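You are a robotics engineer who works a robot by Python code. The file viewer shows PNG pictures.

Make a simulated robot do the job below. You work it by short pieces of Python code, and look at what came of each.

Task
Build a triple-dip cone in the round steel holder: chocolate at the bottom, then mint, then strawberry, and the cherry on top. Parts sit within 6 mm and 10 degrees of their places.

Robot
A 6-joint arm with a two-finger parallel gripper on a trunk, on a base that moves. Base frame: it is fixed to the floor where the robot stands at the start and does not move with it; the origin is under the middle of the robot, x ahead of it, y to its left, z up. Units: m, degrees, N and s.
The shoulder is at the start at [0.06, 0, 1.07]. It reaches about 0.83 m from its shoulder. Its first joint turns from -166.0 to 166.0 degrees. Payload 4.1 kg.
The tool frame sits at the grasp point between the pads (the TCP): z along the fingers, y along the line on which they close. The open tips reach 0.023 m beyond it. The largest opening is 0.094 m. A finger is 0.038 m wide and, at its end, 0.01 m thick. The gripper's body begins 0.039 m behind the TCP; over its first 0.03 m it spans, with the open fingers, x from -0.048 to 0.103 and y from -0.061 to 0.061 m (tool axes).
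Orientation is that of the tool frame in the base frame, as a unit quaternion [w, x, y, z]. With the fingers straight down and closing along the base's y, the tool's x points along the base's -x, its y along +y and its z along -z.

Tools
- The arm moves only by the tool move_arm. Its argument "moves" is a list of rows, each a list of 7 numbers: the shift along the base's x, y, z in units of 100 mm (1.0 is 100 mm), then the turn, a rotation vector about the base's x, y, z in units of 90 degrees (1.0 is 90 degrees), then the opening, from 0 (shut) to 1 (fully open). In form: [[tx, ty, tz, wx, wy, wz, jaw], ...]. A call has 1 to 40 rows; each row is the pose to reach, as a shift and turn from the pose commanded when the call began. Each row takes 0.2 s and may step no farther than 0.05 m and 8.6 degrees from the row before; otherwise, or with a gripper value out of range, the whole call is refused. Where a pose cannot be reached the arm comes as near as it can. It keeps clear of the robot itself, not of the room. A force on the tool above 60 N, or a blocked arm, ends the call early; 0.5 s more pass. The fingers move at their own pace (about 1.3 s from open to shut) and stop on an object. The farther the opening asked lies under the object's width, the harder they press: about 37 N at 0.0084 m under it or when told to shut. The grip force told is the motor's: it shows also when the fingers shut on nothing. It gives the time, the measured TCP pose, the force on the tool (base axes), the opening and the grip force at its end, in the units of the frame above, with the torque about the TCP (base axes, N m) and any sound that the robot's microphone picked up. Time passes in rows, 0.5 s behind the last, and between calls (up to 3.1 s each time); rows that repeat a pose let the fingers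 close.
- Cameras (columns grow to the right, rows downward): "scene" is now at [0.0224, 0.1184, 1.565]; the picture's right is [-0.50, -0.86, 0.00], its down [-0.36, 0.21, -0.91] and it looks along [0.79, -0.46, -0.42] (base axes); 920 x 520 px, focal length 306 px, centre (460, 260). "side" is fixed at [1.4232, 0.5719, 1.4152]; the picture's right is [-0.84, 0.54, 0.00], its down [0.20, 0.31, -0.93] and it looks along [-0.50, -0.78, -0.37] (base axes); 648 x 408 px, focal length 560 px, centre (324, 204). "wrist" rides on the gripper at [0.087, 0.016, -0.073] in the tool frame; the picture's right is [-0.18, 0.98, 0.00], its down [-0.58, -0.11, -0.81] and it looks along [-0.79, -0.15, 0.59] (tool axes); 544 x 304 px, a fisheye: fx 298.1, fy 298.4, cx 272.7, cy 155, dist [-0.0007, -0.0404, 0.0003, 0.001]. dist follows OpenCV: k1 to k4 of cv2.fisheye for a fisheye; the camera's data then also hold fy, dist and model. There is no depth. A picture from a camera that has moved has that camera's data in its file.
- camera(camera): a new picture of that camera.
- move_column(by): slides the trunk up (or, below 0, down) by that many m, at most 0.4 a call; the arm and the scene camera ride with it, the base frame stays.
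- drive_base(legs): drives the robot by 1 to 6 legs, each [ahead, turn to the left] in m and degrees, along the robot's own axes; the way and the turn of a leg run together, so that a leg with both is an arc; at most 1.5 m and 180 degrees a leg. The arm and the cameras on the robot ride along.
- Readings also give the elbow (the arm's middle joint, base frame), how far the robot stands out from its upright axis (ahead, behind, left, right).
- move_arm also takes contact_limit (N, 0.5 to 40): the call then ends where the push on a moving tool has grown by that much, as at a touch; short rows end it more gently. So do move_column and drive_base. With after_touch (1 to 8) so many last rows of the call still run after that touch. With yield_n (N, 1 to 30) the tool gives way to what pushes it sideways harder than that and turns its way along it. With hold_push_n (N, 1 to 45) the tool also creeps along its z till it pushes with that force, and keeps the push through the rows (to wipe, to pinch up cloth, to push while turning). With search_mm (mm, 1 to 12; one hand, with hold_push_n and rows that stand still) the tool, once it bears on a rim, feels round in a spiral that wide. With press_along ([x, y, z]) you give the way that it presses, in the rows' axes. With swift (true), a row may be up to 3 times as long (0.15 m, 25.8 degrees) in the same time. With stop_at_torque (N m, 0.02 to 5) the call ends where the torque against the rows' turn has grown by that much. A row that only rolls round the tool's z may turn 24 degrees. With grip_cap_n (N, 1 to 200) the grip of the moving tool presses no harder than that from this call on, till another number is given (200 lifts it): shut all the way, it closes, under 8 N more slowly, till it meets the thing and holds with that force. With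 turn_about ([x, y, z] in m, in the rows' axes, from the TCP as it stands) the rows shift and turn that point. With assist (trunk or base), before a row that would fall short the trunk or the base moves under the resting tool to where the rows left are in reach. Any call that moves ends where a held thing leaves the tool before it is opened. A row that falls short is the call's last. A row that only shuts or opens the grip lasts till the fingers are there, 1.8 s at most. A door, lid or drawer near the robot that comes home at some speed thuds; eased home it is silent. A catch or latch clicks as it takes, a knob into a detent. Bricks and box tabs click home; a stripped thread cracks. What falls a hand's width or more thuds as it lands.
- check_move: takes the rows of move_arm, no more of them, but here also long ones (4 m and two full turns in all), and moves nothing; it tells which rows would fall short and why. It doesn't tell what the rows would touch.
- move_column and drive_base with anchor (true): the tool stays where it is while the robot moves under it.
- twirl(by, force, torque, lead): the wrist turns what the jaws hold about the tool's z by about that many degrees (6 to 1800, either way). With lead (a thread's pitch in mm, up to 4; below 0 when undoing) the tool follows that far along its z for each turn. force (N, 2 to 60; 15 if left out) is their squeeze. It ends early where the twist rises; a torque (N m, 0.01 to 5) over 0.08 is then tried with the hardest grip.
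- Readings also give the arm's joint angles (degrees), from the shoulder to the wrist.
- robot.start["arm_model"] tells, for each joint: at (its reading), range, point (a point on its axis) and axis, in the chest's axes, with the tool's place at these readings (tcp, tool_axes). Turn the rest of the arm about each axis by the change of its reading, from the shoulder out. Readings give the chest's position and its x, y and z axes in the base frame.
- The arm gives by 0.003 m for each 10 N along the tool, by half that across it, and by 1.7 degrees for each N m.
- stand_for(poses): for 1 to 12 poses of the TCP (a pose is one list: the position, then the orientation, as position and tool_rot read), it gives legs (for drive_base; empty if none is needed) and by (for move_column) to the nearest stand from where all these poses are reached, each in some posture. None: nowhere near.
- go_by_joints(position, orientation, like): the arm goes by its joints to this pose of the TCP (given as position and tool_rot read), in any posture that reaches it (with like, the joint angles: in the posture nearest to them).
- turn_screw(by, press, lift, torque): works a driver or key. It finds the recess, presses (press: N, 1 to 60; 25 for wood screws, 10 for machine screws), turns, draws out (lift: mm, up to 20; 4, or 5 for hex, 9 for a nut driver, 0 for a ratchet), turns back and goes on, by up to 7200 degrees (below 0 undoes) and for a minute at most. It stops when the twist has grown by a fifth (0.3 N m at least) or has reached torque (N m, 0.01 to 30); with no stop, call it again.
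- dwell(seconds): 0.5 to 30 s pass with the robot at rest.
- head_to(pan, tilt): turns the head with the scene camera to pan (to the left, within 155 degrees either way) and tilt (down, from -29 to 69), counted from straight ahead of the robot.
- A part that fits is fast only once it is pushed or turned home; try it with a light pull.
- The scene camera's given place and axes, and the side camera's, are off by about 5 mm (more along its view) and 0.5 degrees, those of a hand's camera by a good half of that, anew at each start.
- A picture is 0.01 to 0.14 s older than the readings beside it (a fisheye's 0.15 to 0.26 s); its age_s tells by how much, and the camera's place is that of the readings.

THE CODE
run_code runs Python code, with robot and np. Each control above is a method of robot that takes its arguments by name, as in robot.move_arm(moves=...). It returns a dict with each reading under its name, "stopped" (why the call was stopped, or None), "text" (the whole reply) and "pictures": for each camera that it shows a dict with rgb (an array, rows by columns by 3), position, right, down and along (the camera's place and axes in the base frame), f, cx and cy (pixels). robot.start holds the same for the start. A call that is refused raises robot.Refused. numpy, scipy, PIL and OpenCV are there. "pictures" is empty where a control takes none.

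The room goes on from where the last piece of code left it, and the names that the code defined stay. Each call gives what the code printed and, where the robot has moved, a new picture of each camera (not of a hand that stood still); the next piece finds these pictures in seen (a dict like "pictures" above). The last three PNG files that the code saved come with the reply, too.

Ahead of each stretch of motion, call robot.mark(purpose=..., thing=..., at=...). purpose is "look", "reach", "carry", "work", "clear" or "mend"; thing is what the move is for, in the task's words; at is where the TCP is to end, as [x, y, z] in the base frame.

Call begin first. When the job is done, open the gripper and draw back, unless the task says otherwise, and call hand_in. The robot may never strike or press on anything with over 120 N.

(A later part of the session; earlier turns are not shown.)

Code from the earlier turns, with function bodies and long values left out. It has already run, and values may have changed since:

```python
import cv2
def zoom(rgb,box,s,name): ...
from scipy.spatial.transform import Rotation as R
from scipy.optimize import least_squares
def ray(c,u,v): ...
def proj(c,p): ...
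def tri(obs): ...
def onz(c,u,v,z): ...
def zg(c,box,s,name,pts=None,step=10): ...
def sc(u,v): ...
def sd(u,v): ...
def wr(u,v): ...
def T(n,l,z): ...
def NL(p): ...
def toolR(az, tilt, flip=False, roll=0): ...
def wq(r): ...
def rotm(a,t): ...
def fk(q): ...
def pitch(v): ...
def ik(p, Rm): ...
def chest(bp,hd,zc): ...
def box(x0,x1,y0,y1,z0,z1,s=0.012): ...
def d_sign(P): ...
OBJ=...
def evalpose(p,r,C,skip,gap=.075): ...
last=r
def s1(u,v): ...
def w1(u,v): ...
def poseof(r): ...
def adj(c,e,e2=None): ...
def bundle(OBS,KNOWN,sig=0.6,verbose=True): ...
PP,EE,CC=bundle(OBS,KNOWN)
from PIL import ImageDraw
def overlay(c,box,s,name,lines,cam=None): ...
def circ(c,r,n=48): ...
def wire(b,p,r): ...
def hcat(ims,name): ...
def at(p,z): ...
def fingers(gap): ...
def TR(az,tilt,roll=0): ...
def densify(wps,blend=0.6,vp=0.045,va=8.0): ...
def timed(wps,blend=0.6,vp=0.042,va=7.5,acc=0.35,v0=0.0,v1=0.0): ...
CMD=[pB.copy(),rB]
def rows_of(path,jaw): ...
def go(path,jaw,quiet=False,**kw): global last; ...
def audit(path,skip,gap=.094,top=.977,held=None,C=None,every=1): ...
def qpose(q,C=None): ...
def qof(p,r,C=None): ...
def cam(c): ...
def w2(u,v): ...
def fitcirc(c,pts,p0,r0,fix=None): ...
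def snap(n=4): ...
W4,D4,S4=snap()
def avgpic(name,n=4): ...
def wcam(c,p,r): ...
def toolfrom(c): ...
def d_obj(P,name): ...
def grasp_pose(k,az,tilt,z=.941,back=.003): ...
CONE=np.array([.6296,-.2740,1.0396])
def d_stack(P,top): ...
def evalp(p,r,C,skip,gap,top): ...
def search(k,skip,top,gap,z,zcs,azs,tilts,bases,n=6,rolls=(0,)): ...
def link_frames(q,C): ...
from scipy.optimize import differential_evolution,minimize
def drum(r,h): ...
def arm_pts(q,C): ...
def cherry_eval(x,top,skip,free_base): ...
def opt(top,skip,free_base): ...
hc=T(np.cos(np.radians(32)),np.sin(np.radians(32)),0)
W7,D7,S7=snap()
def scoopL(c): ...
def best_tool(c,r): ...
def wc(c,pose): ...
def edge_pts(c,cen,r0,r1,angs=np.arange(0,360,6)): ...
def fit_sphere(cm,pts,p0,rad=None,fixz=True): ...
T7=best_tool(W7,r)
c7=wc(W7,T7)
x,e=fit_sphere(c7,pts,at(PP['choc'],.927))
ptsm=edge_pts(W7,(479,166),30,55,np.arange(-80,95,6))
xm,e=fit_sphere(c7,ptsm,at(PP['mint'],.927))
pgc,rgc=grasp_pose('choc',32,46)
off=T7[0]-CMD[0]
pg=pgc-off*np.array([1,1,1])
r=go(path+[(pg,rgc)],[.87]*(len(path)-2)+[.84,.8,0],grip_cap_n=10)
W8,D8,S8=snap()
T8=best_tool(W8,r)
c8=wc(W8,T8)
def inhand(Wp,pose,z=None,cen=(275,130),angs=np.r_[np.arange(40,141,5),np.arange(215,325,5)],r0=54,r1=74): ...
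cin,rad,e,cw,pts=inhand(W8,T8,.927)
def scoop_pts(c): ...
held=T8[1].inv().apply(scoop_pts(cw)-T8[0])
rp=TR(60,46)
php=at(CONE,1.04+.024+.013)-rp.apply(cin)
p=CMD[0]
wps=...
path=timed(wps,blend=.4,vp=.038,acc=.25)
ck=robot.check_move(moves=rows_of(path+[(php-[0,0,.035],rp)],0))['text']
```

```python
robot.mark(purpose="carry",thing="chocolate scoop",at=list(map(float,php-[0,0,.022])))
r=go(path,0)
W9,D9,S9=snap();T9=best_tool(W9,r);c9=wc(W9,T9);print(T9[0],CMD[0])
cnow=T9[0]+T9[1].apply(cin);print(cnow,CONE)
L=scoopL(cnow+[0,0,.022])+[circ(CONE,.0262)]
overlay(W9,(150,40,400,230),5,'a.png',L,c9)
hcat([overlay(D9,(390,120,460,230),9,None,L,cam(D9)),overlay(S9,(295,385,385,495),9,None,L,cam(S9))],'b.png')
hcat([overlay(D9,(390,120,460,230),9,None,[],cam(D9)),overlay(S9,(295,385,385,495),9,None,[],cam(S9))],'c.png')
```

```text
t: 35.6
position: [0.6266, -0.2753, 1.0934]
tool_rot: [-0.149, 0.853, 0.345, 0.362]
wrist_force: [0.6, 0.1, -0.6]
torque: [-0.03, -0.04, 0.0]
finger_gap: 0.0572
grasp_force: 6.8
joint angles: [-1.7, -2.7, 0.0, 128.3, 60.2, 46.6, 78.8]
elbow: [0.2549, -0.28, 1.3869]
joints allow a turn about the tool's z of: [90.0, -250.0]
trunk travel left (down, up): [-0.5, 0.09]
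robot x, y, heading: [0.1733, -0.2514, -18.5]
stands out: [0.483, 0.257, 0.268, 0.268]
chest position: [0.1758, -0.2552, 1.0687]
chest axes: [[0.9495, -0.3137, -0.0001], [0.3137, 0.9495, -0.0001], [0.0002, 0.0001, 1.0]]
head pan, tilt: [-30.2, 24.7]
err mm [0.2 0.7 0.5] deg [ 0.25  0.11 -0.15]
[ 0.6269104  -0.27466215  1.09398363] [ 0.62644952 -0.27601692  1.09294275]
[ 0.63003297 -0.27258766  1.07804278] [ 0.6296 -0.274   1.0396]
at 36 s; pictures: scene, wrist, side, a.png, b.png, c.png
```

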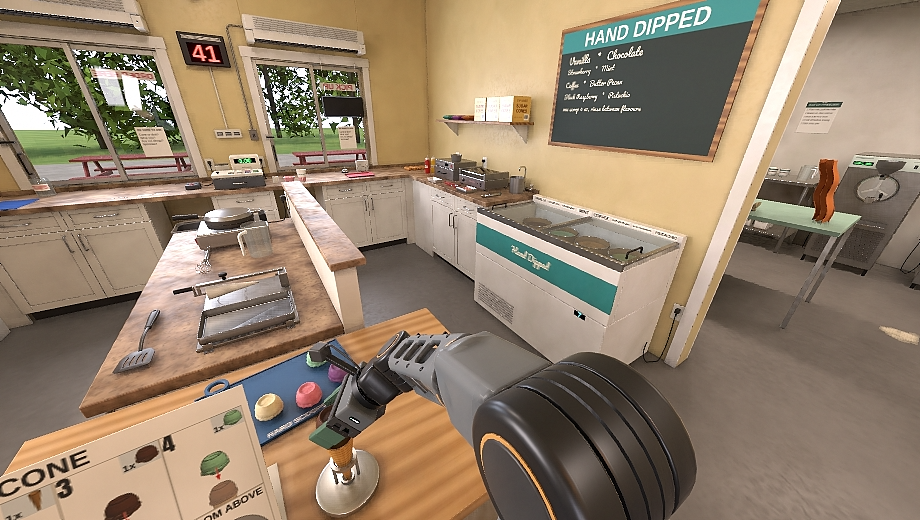

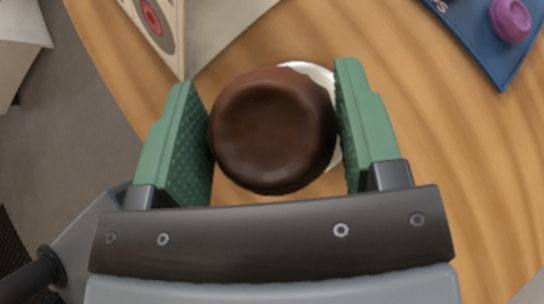

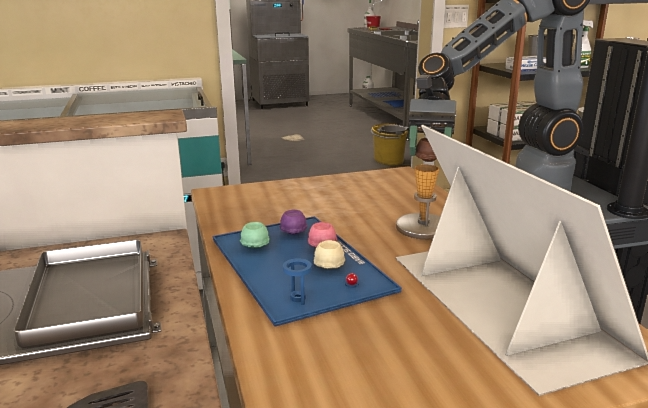

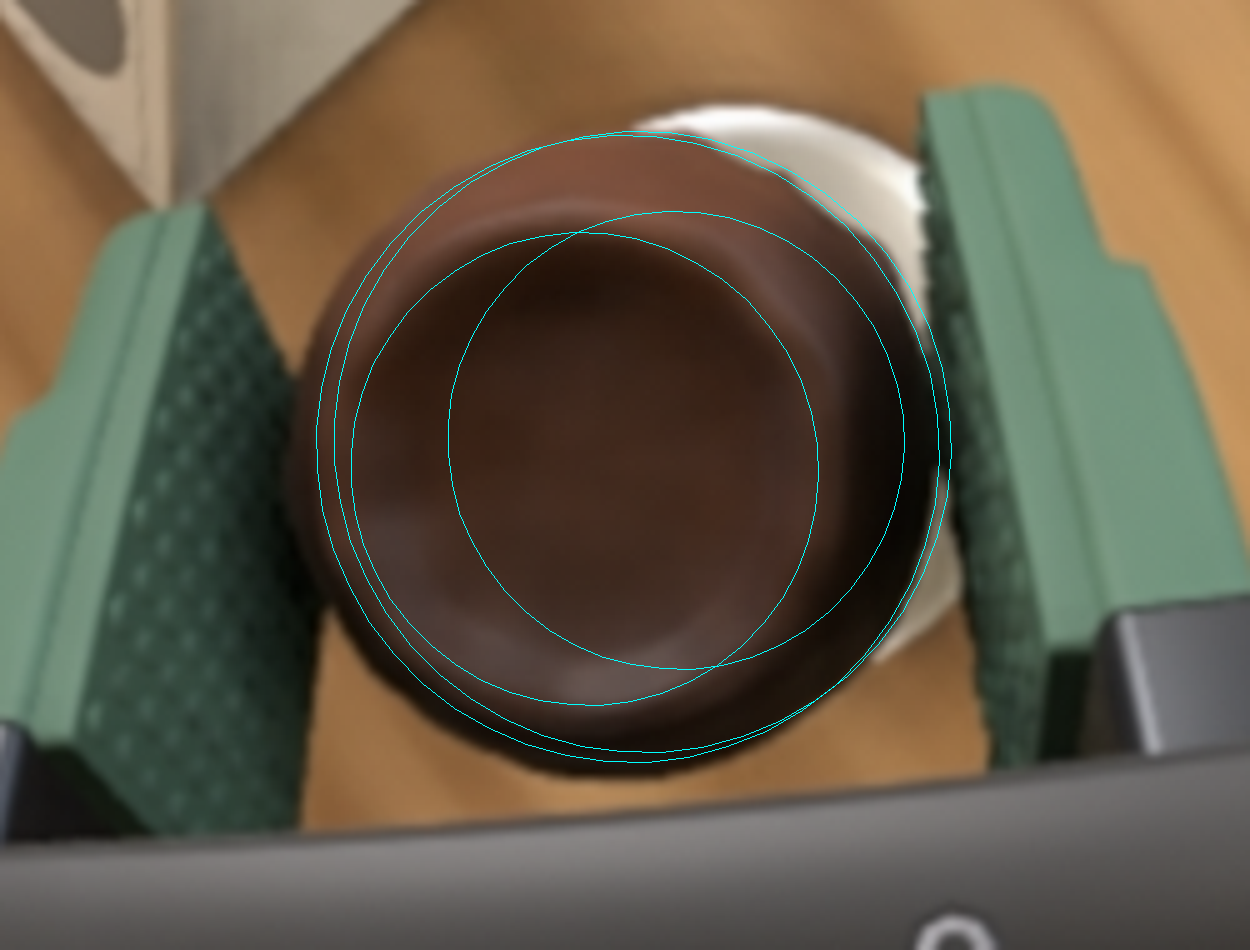

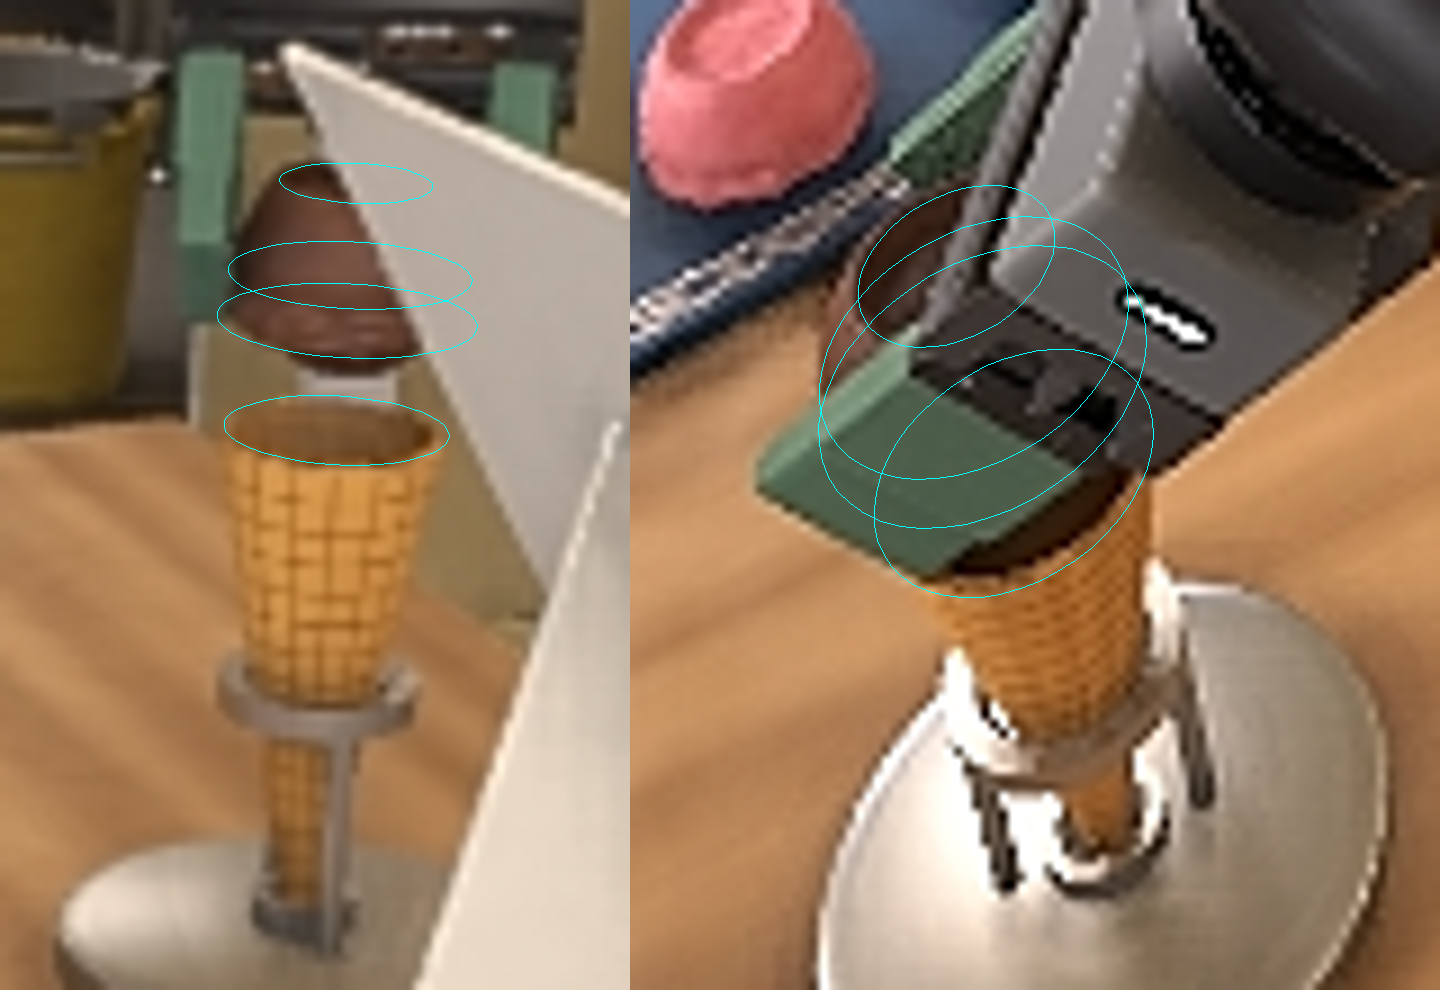

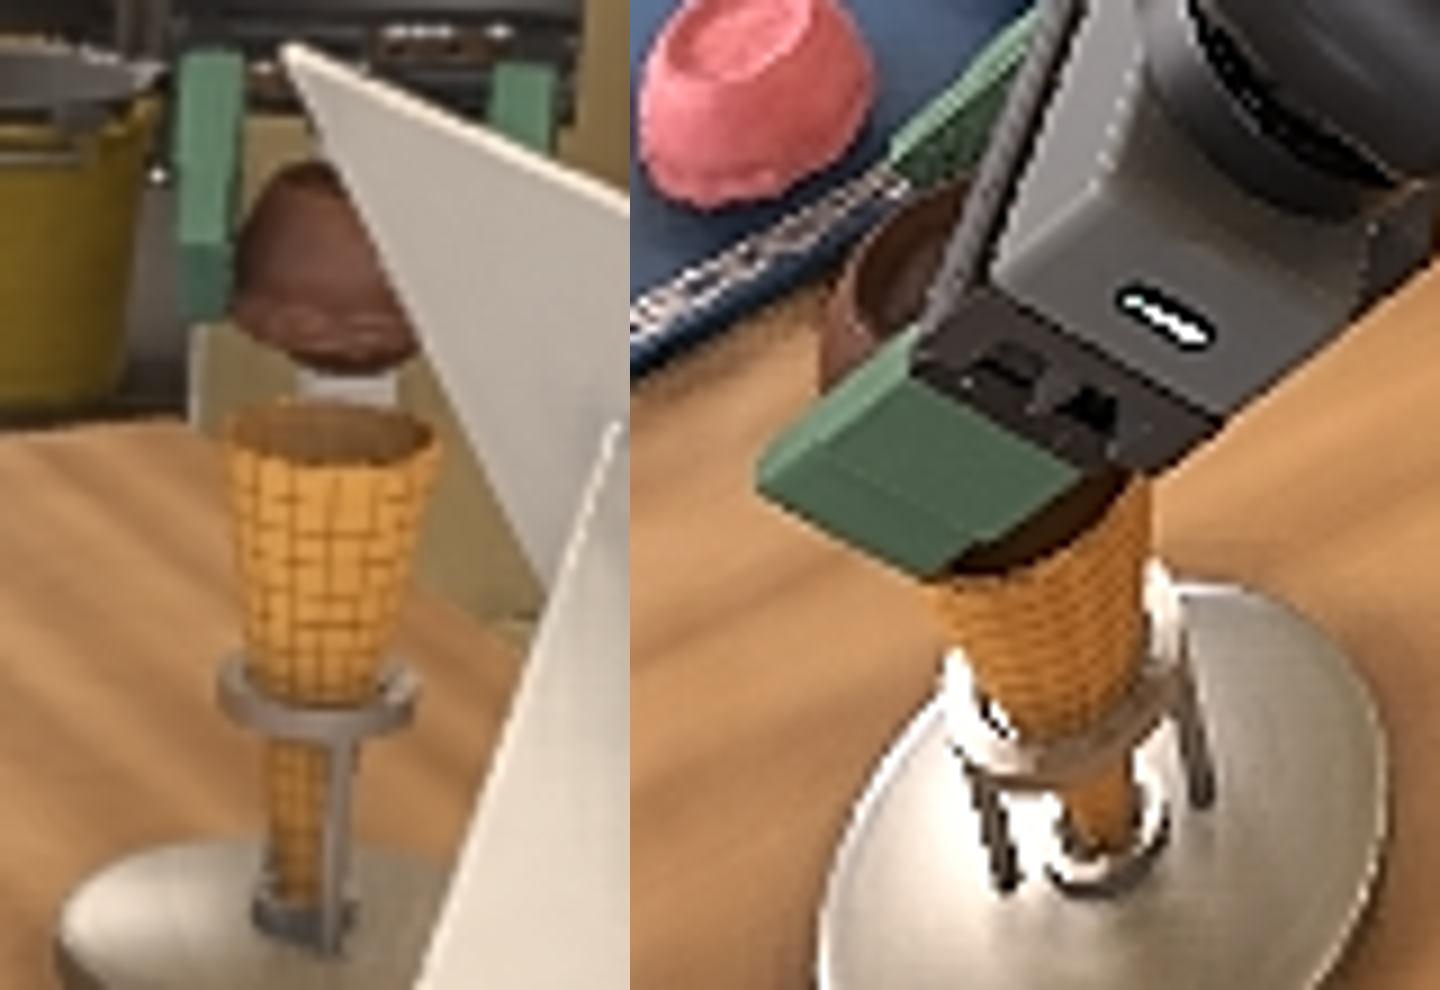

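```python
pt=CMD[0]+[.0006,-.0015,0]
path=[(at(pt,z),rp) for z in [1.089,1.0845,1.080,1.077]+list(np.arange(1.075,1.0625,-.002))]
r=go(path,0,contact_limit=2.0)
W10,D10,S10=snap();T10=best_tool(W10,r);c10=wc(W10,T10);print(T10[0],CMD[0])
cnow=T10[0]+T10[1].apply(cin);print(cnow,CONE)
L=scoopL(cnow+[0,0,.022])+[circ(CONE,.0262)]
overlay(W10,(150,40,400,230),5,'a.png',L[:1],c10)
hcat([overlay(D10,(390,120,460,230),9,None,[],cam(D10)),overlay(S10,(295,385,385,495),9,None,[],cam(S10))],'c.png')
```

```text
t: 38.4
position: [0.6277, -0.2785, 1.065]
tool_rot: [-0.15, 0.853, 0.346, 0.361]
wrist_force: [-0.6, 0.1, 0.2]
torque: [-0.04, -0.05, 0.0]
finger_gap: 0.0572
grasp_force: 6.8
joint angles: [-1.1, 0.9, 0.0, 130.1, 64.7, 44.5, 71.7]
elbow: [0.2713, -0.282, 1.3829]
joints allow a turn about the tool's z of: [100.0, -240.0]
trunk travel left (down, up): [-0.5, 0.09]
robot x, y, heading: [0.1733, -0.2514, -18.5]
stands out: [0.485, 0.257, 0.268, 0.268]
chest position: [0.1756, -0.2553, 1.0687]
chest axes: [[0.9495, -0.3137, 0.0], [0.3137, 0.9495, 0.0], [0.0, 0.0, 1.0]]
head pan, tilt: [-30.2, 24.7]
stopped in row 11: the force on the tool changed by as much as was asked; the commanded pose now lies on the row's line, as far along as the tool got
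err mm [ 0.7 -1.   2. ] deg [0.26 0.23 0.01]
[ 0.62848859 -0.27751016  1.06507671] [ 0.6277 -0.2785  1.065 ]
[ 0.63159558 -0.27543591  1.04913277] [ 0.6296 -0.274   1.0396]
at 38 s; pictures: scene, wrist, side, a.png, c.png
```

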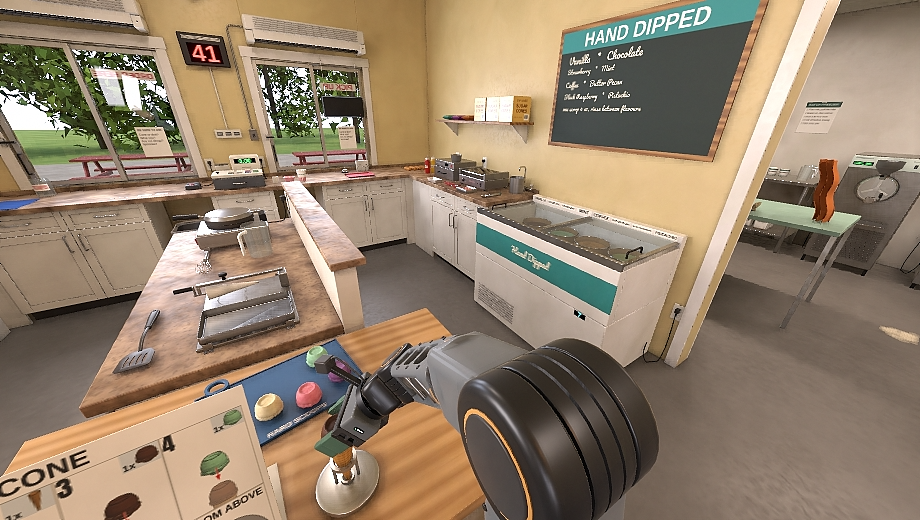

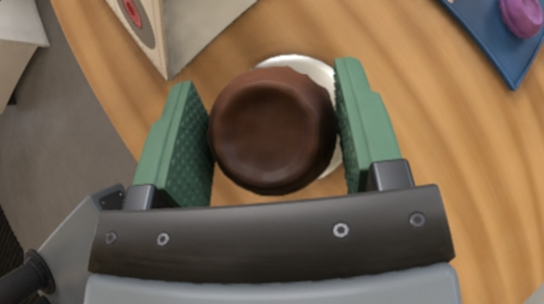

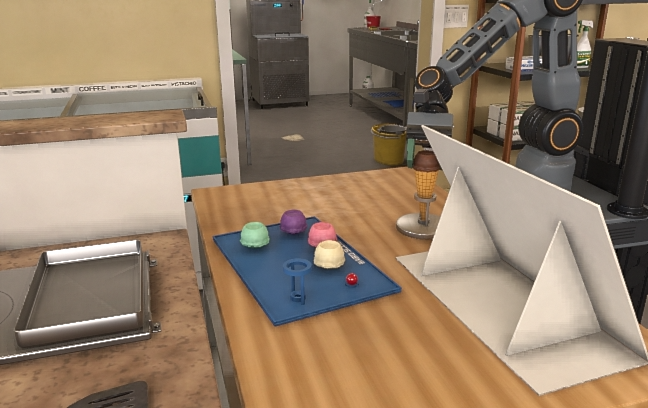

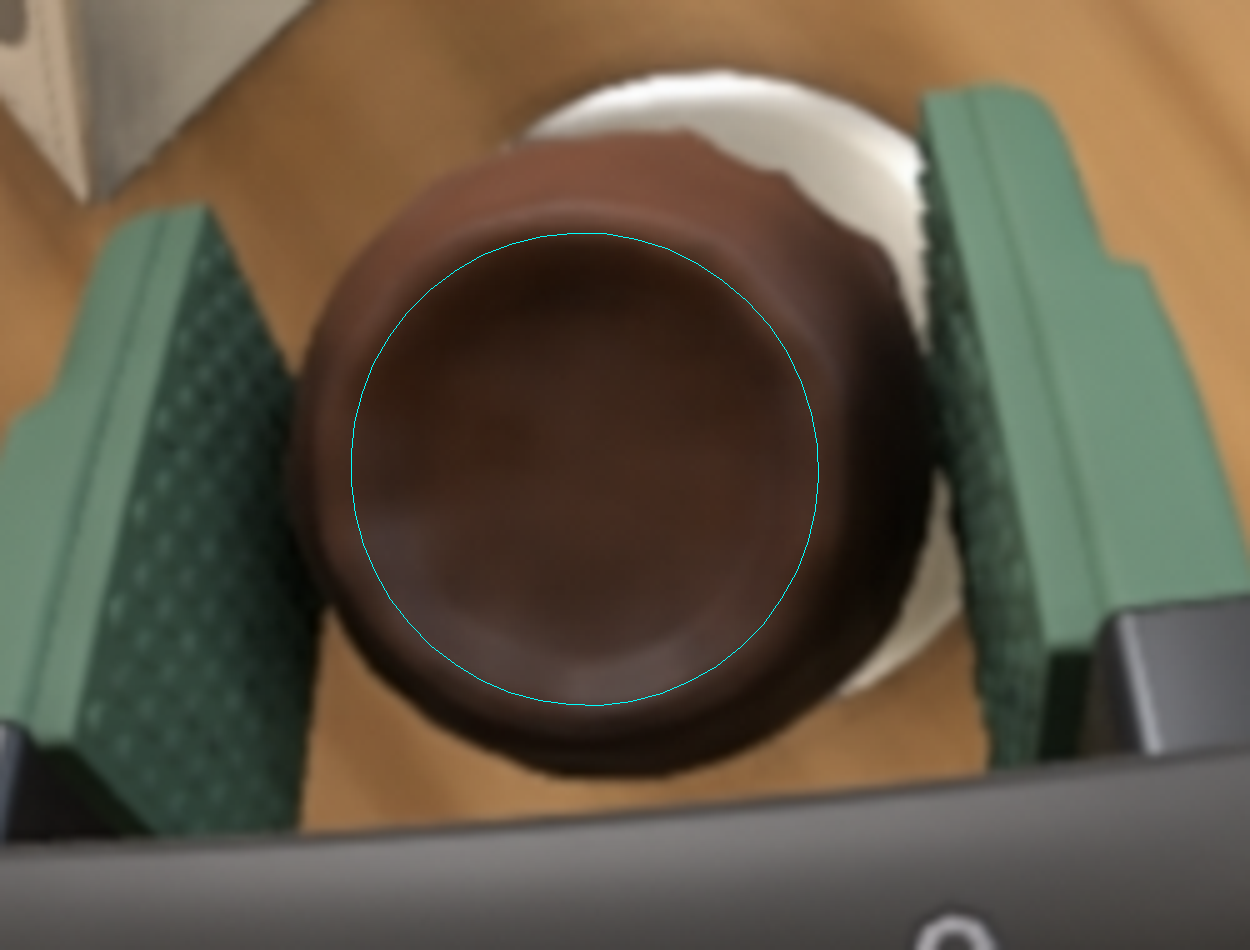

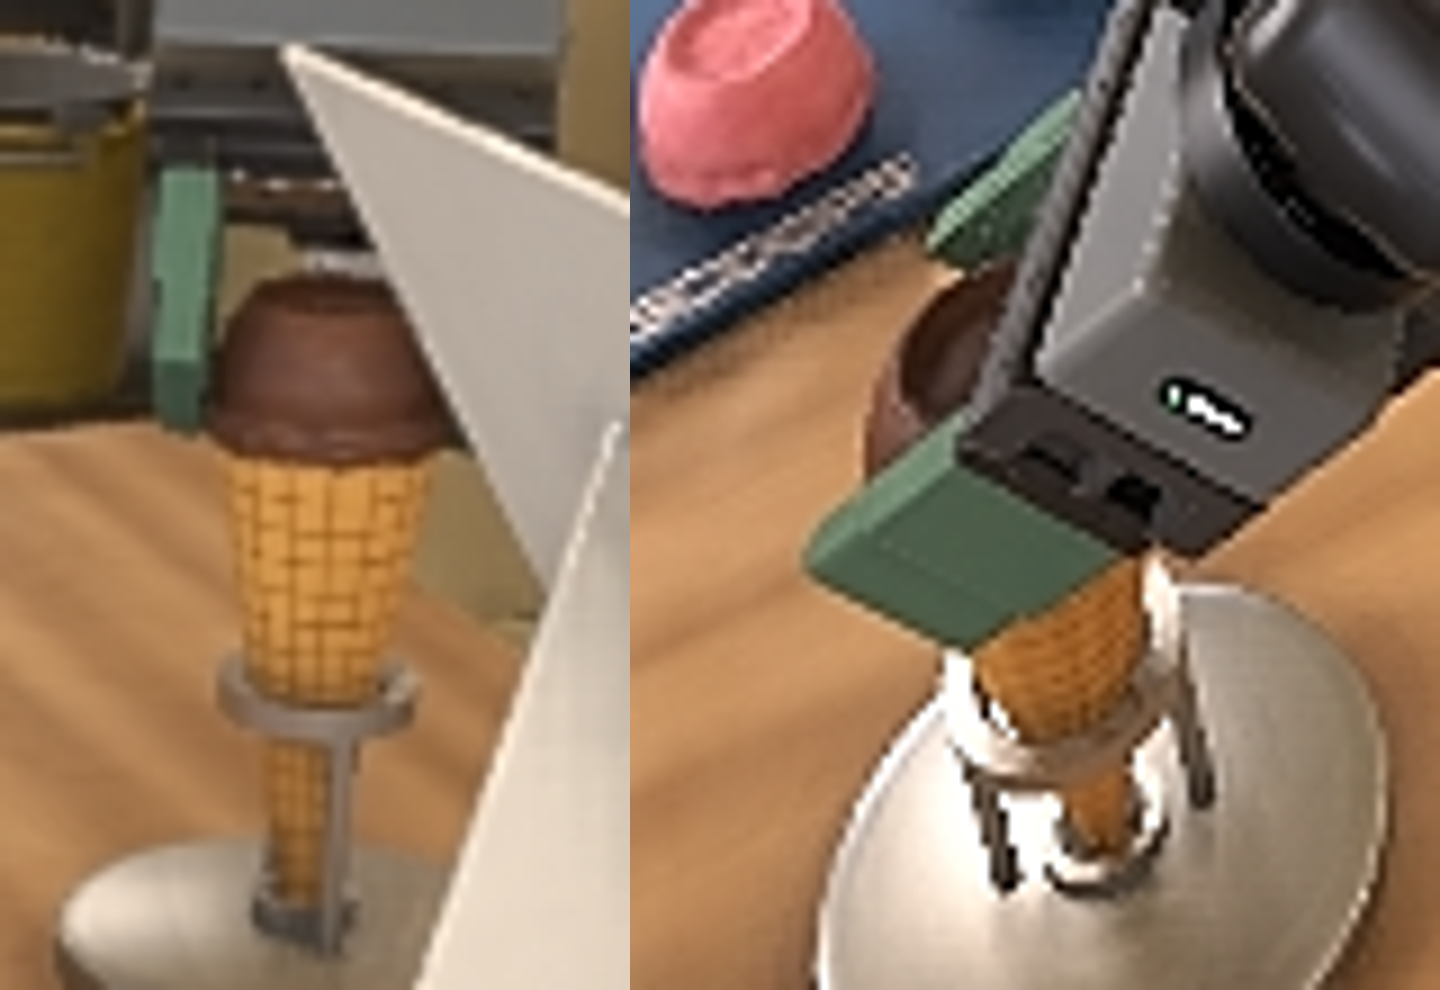

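```python
robot.mark(purpose="clear",thing="chocolate scoop",at=list(map(float,CMD[0])))
r=go([tuple(CMD)],.87)
W11,D11,S11=snap();T11=best_tool(W11,r);c11=wc(W11,T11);print(T11[0],CMD[0])
pts=edge_pts(W11,(273,131),55,72,np.arange(0,360,5))
x,e=fit_sphere(c11,pts,np.r_[CONE[:2],1.049]);print(x,e)
im=overlay(W11,(150,40,400,230),5,None,scoopL(np.r_[x[:2],1.071]),c11);d=ImageDraw.Draw(im)
for u,v in pts: d.ellipse([(u-149.5)*5-2,(v-39.5)*5-2,(u-149.5)*5+2,(v-39.5)*5+2],fill=(255,255,0))
im.save('a.png')
hcat([overlay(D11,(390,120,460,230),9,None,[],cam(D11)),overlay(S11,(295,385,385,495),9,None,[],cam(S11))],'c.png')
```

```text
t: 39.4
position: [0.6278, -0.2784, 1.0649]
tool_rot: [-0.15, 0.853, 0.346, 0.361]
wrist_force: [0.6, -1.5, 0.0]
mean force: [-0.04, -0.62, 0.34]
torque: [-0.04, -0.05, 0.03]
finger_gap: 0.0819
grasp_force: 0.1
joint angles: [-1.1, 0.9, 0.0, 130.1, 64.7, 44.5, 71.7]
elbow: [0.2713, -0.282, 1.3829]
joints allow a turn about the tool's z of: [100.0, -240.0]
trunk travel left (down, up): [-0.5, 0.09]
robot x, y, heading: [0.1733, -0.2514, -18.5]
stands out: [0.496, 0.257, 0.268, 0.268]
chest position: [0.1757, -0.2553, 1.0687]
chest axes: [[0.9495, -0.3137, 0.0], [0.3137, 0.9495, -0.0001], [0.0, 0.0001, 1.0]]
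head pan, tilt: [-30.2, 24.7]
err mm [ 0.1  0.1 -0.1] deg [0. 0. 0.]
[ 0.62852532 -0.27741841  1.06497825] [ 0.6277 -0.2785  1.065 ]
[ 0.6308259  -0.27464179  0.02792742] 1.477878937175806
at 39 s; pictures: scene, wrist, side, a.png, c.png
```

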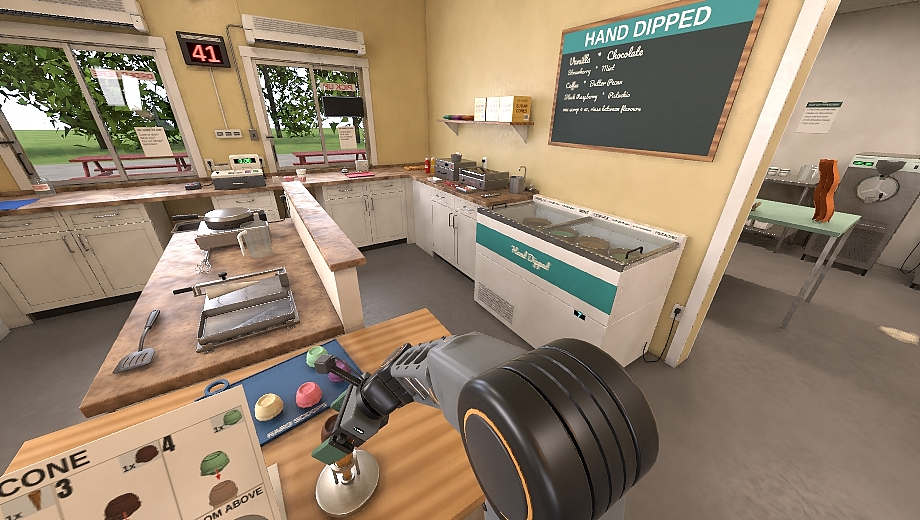

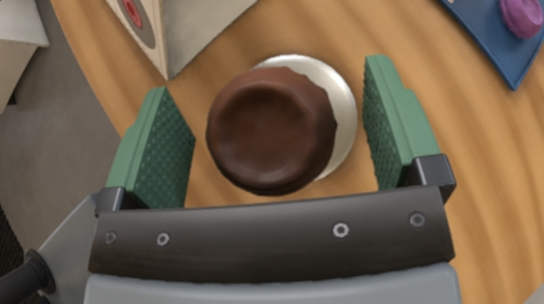

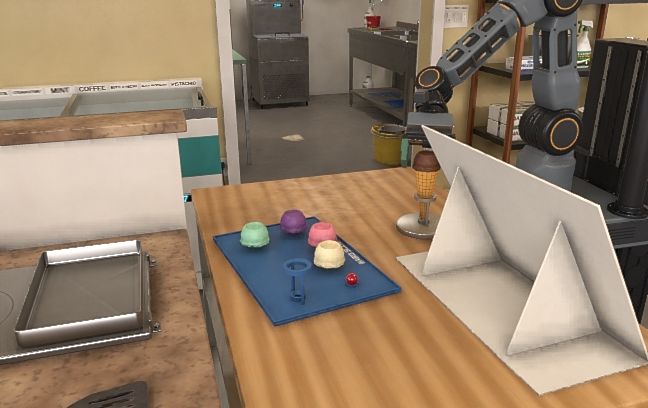

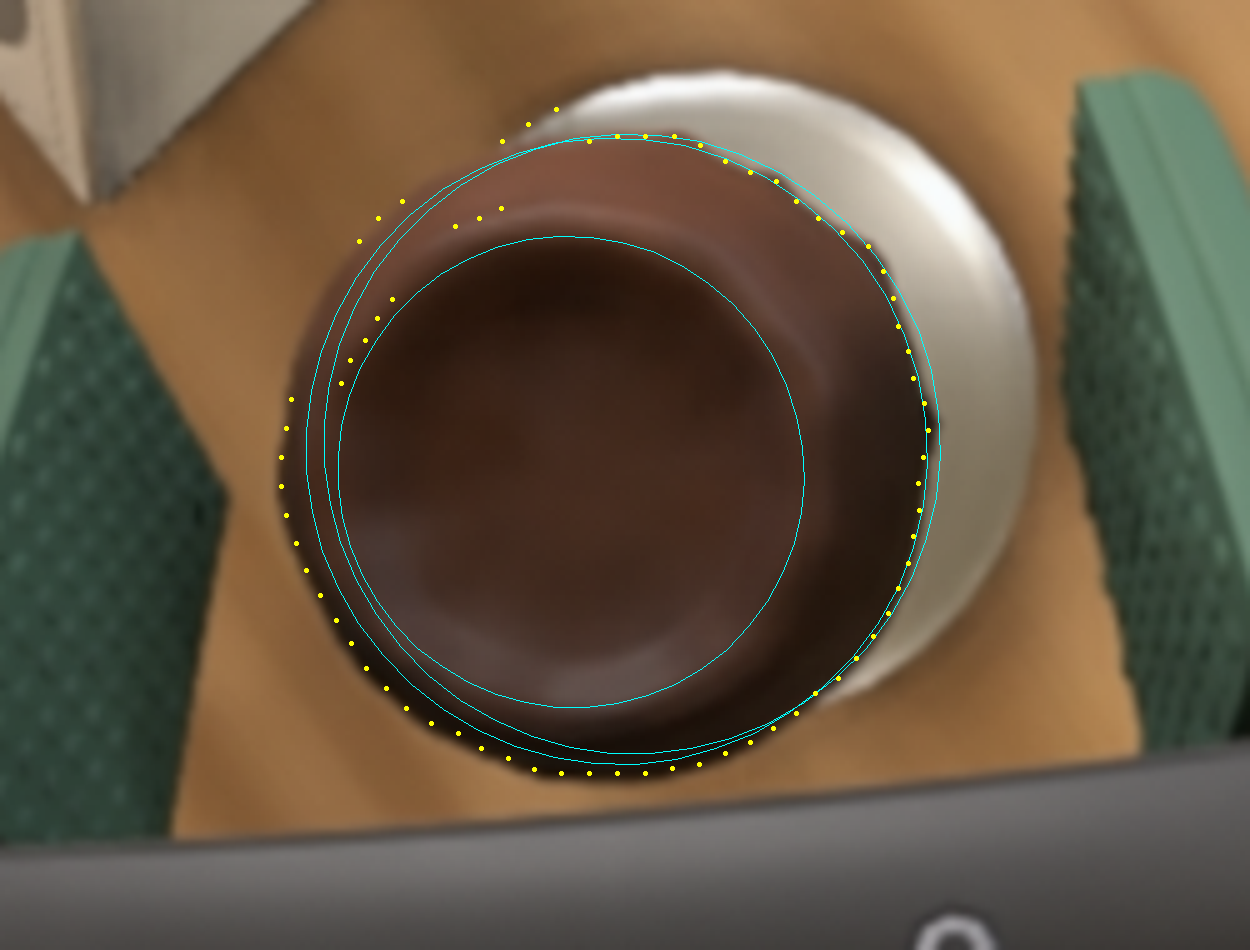

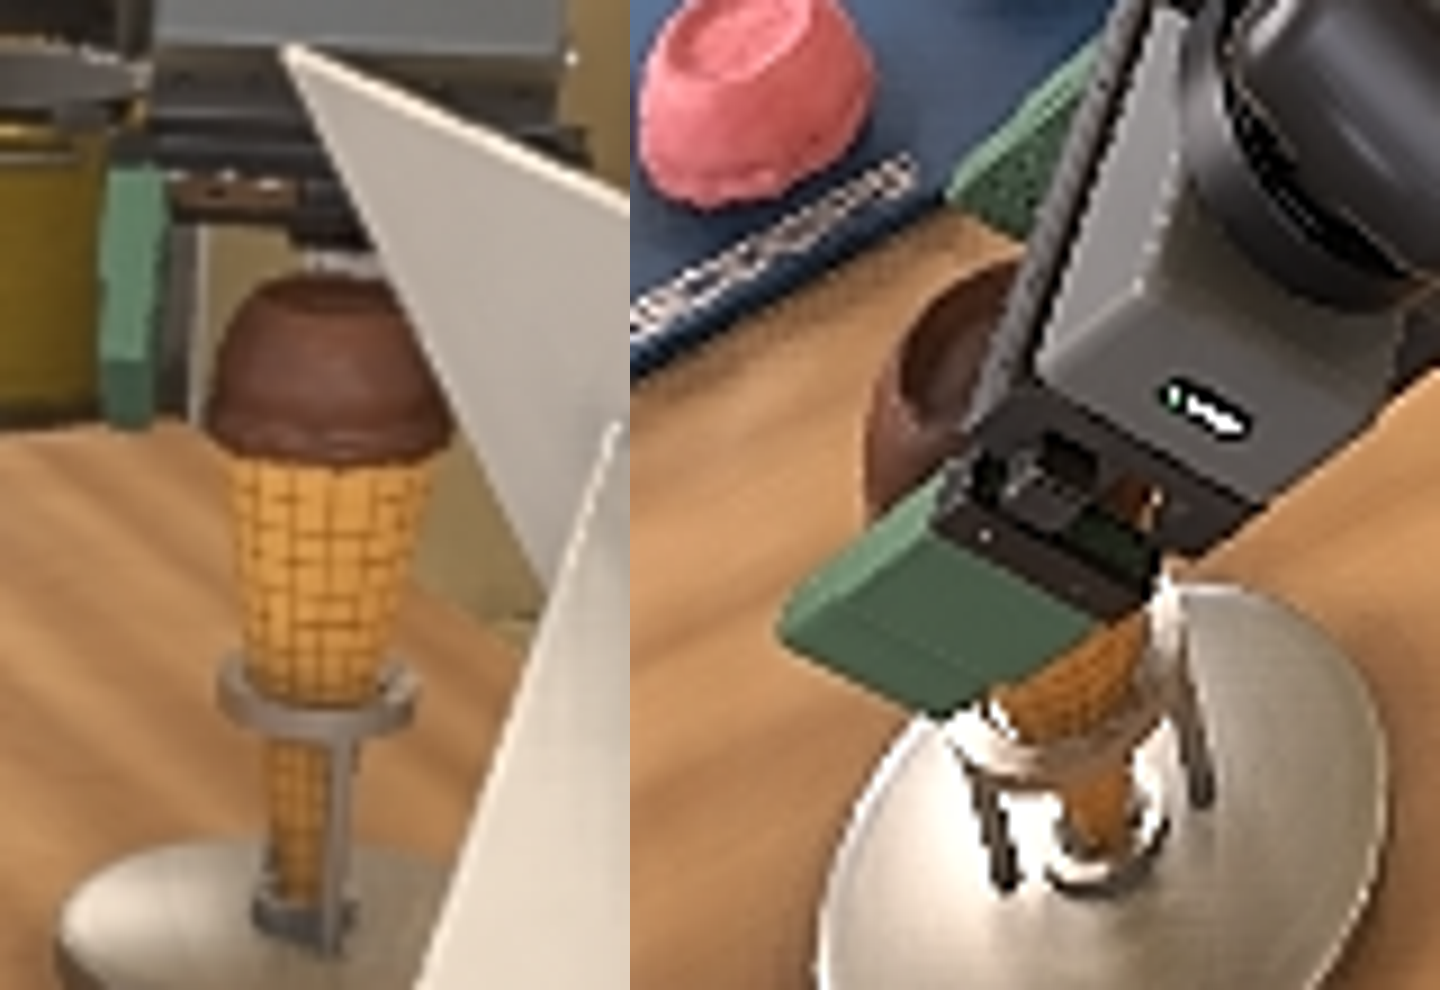

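```python
CHOC=np.array([.6303,-.2745,1.071]);HOLD=CHOC.copy()
OBJ.pop('choc')
# refine the tray parts from the wrist pictures taken on the way
def sph_from(Wp,cm,k,r0=.8,r1=1.25,angs=np.arange(0,360,8),z=.927,R_=.0283):
    c=at(PP[k],z);uv=proj(cm,c);rp_=np.arcsin(R_/np.linalg.norm(c-cm['position']))*298
    pts=edge_pts(Wp,uv,rp_*r0,rp_*r1,angs);x,e=fit_sphere(cm,pts,c);return x,e
c4=cam(W4)
for k in ('mint','purple','straw','van'): print(k,PP[k].round(4),sph_from(W4,c4,k,.6,1.3))
print(sph_from(W8,c8,'mint',.6,1.3,np.r_[np.arange(60,300,8)]),sph_from(W7,c7,'mint',.6,1.3,np.arange(-110,110,8)))
def d_obj(P,name):
    o=OBJ[name]
    if name=='cherry': return np.linalg.norm(P-o,axis=1)-.011
    r=np.hypot(*(P-o)[:,:2].T);dz=P[:,2]-o[2]
    if name=='stand': return np.where(dz>0,np.hypot(np.maximum(r-.024,0),dz),r-.024)
    return np.minimum(np.maximum(np.hypot(r,np.maximum(dz+.022,0))-.0286,dz),np.hypot(np.maximum(r-.031,0),np.maximum(dz+.029,0)))
def scoop_eval(k,x,top,skip,zc):
    az,tilt,cx,cz=x[:4];rr=TR(az,tilt);p=at(PP[k],.927)-rr.apply([cx,0,cz])
    e=evalp(p,rr,chest([0.1748,-0.254],-18.4,zc),skip,.08,top);return None if e is None else e+(p,rr)
for zc in (1.07,1.11,1.155):
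    def f(x):
        e=scoop_eval('mint',x,1.071,['mint'],zc)
        return 1 if e is None else -min(e[3],(e[4]-.01)/2,(.648-e[1])*5+.005)
    s=differential_evolution(f,[(12,60),(30,55),(-.0125,0),(.008,.0165)],seed=1,maxiter=25,popsize=8,polish=False);e=scoop_eval('mint',s.x,1.071,['mint'],zc)
    print(zc,s.x.round(4),'D %.4f sign %.3f obj %.4f stack %.3f'%e[1:5],e[0].round(),e[5].round(4))
```

```text
mint [ 0.9868 -0.3846  0.9491] (array([ 0.98966644, -0.38499543,  0.03126504]), np.float64(2.0541638475989825))
purple [ 0.8876 -0.402   0.9487] (array([ 0.88915228, -0.40043002,  0.03135067]), np.float64(3.209469880460268))
straw [ 0.8718 -0.3091  0.9503] (array([ 0.87116169, -0.30674003,  0.03112421]), np.float64(0.9986761551298609))
van [ 0.9061 -0.2296  0.95  ] (array([ 0.90804867, -0.22657103,  0.03080619]), np.float64(0.9686756292212078))
(array([ 0.98744184, -0.3838904 ,  0.03023513]), np.float64(2.1033292160253776)) (array([ 0.98741088, -0.38570297,  0.02939384]), np.float64(0.95385144521291))
1.07 [ 1.76974e+01  4.20163e+01 -1.25000e-02  1.65000e-02] D 0.6455 sign 0.138 obj 0.0103 stack 0.030 [ -8.  73.  30.  14.  36. 159.] [ 0.985  -0.3846  0.9476]
1.11 [ 1.57227e+01  4.13881e+01 -1.24000e-02  1.65000e-02] D 0.6468 sign 0.135 obj 0.0105 stack 0.039 [ -8.  78.  29.  12.  33. 162.] [ 0.9852 -0.3846  0.9475]
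1.155 [ 1.61825e+01  4.29511e+01 -1.25000e-02  1.64000e-02] D 0.6471 sign 0.135 obj 0.0088 stack 0.052 [ -8.  82.  28.  16.  28. 158.] [ 0.9848 -0.3846  0.9475]
at 39 s; pictures: none, as the robot has not moved
```

```python
# exact sign plate: bottom right corner, top right corner, running to the left
SB=np.array([.5876,-.1505,.9035]);ST=PP['signTR'].copy();SL=PP['signTL']-PP['signTR'];SL[2]=0
SB=ST+(SB-ST)-SL*((SB-ST)@SL)/(SL@SL)
e1=SL/np.linalg.norm(SL);e2=(SB-ST)/np.linalg.norm(SB-ST);e3=np.cross(e1,e2);print(NL(SB),NL(ST),e3)
def d_sign(P):
    X=P-ST;a=X@e1;b=X@e2;c=X@e3
    return np.sqrt(np.maximum(0,np.maximum(-a,a-.42))**2+np.maximum(0,np.maximum(-b,b-.31))**2+np.maximum(0,np.abs(c)-.002)**2)
FP=np.vstack([box(-.31,-.235,-.032,.032,-.032,.032,.008)]+[[[x,y,-.032-(-.235-x)*.2] for x in np.arange(-.31,-.234,.0075) for y in np.linspace(-.032,.032,9)]])
FA=box(-.228,-.035,-.028,.028,-.023,.023,.007)
OBJ['van']=np.array([.907,-.228,.9495])
def d_stack(P,top):
    r=np.hypot(*(P-HOLD)[:,:2].T);dz=P[:,2]-top
    dome=np.where(dz>(r-.0185)*1.15,np.hypot(np.maximum(r-.0185,0),np.maximum(dz,0)),np.hypot(r,dz+.022)-.0286)
    return np.where(dz>-.022,dome,r-.031)
def cherry_eval(x,top,zc=1.158,ins=.0045):
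    az,tilt,ro=x[:3];C=chest([0.1748,-0.254],-18.4,zc)
    rr=TR(az,tilt,ro);c_in=np.array([-.018+ins,0,.022-ins]);p=PP['cherry']-rr.apply(c_in)
    e=evalp(p,rr,C,['mint','straw','cherry'],.036,top)
    if e is None: return None
    return e+((fingers(.036)@rr.as_matrix().T+p)[:,2].min(),p,rr)
for vmin in (.002,.004):
    def f(x):
        e=cherry_eval(x,1.149)
        return 1 if e is None else -(min(e[2]+.002,e[4])+10*min(0,e[3]-vmin)+10*min(0,e[5]-.9055))
    s=differential_evolution(f,[(40,90),(25,55),(-25,25)],seed=0,maxiter=30,popsize=8,polish=False,tol=1e-3);e=cherry_eval(s.x,1.149)
    print(s.x.round(1),'D %.3f sign %.4f obj %.4f stack %.4f zf %.4f'%e[1:6],e[0].round(),e[6].round(4))
```

```text
[0.60650746 0.01233572 0.9035    ] [0.75704341 0.02114713 1.1640378 ] [-0.84546139  0.18511491  0.50092664]
[58.9 42.2 -6.6] D 0.599 sign 0.0146 obj 0.0022 stack 0.0166 zf 0.9060 [-23.  67.  60.  57.  30.  89.] [ 0.9087 -0.1484  0.9379]
[60.6 40.9 -8.2] D 0.603 sign 0.0140 obj 0.0040 stack 0.0160 zf 0.9056 [-23.  68.  58.  53.  32.  90.] [ 0.9087 -0.1479  0.9379]
at 39 s; pictures: none, as the robot has not moved
```

```python
robot.mark(purpose="clear",thing="chocolate scoop",at=list(map(float,CMD[0]+[0,0,.09])))
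z0=last['chest position'][2]
r=robot.move_column(by=0.09);last=r;print(r['text'])
dz=r['chest position'][2]-z0;print(dz)
CMD[0]=CMD[0]+[0,0,dz];CH=chest([0.1748,-0.254],-18.4,1.07+dz)
W12,D12,S12=snap();T12=best_tool(W12,r);c12=wc(W12,T12);print(T12[0],CMD[0])
L=[circ(CHOC,.018),circ(CHOC-[0,0,.022],.0286),circ(at(PP['ring'],.909),.0555)]
overlay(W12,(200,40,380,190),7,'a.png',L,c12)
hcat([overlay(D12,(390,120,460,230),9,None,L[:1],cam(D12)),overlay(S12,(325,410,415,520),9,None,L[:1],cam(S12))],'c.png')
```

```text
t: 41.1
position: [0.6284, -0.2781, 1.1534]
tool_rot: [-0.15, 0.853, 0.346, 0.361]
wrist_force: [0.1, -0.2, 0.6]
torque: [-0.02, -0.03, -0.01]
finger_gap: 0.0819
grasp_force: 0.0
joint angles: [-1.1, 0.8, 0.0, 130.1, 64.5, 44.6, 72.1]
elbow: [0.2703, -0.2843, 1.4703]
trunk travel left (down, up): [-0.59, 0.0]
robot x, y, heading: [0.1733, -0.2514, -18.5]
stands out: [0.496, 0.257, 0.268, 0.268]
chest position: [0.1753, -0.2549, 1.1584]
chest axes: [[0.9495, -0.3137, 0.0001], [0.3137, 0.9495, -0.0001], [0.0, 0.0001, 1.0]]
head pan, tilt: [-30.2, 24.7]
0.08970000000000011
[ 0.6286185  -0.27832468  1.15394409] [ 0.6277 -0.2785  1.1547]
at 41 s; pictures: scene, wrist, side, a.png, c.png
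```

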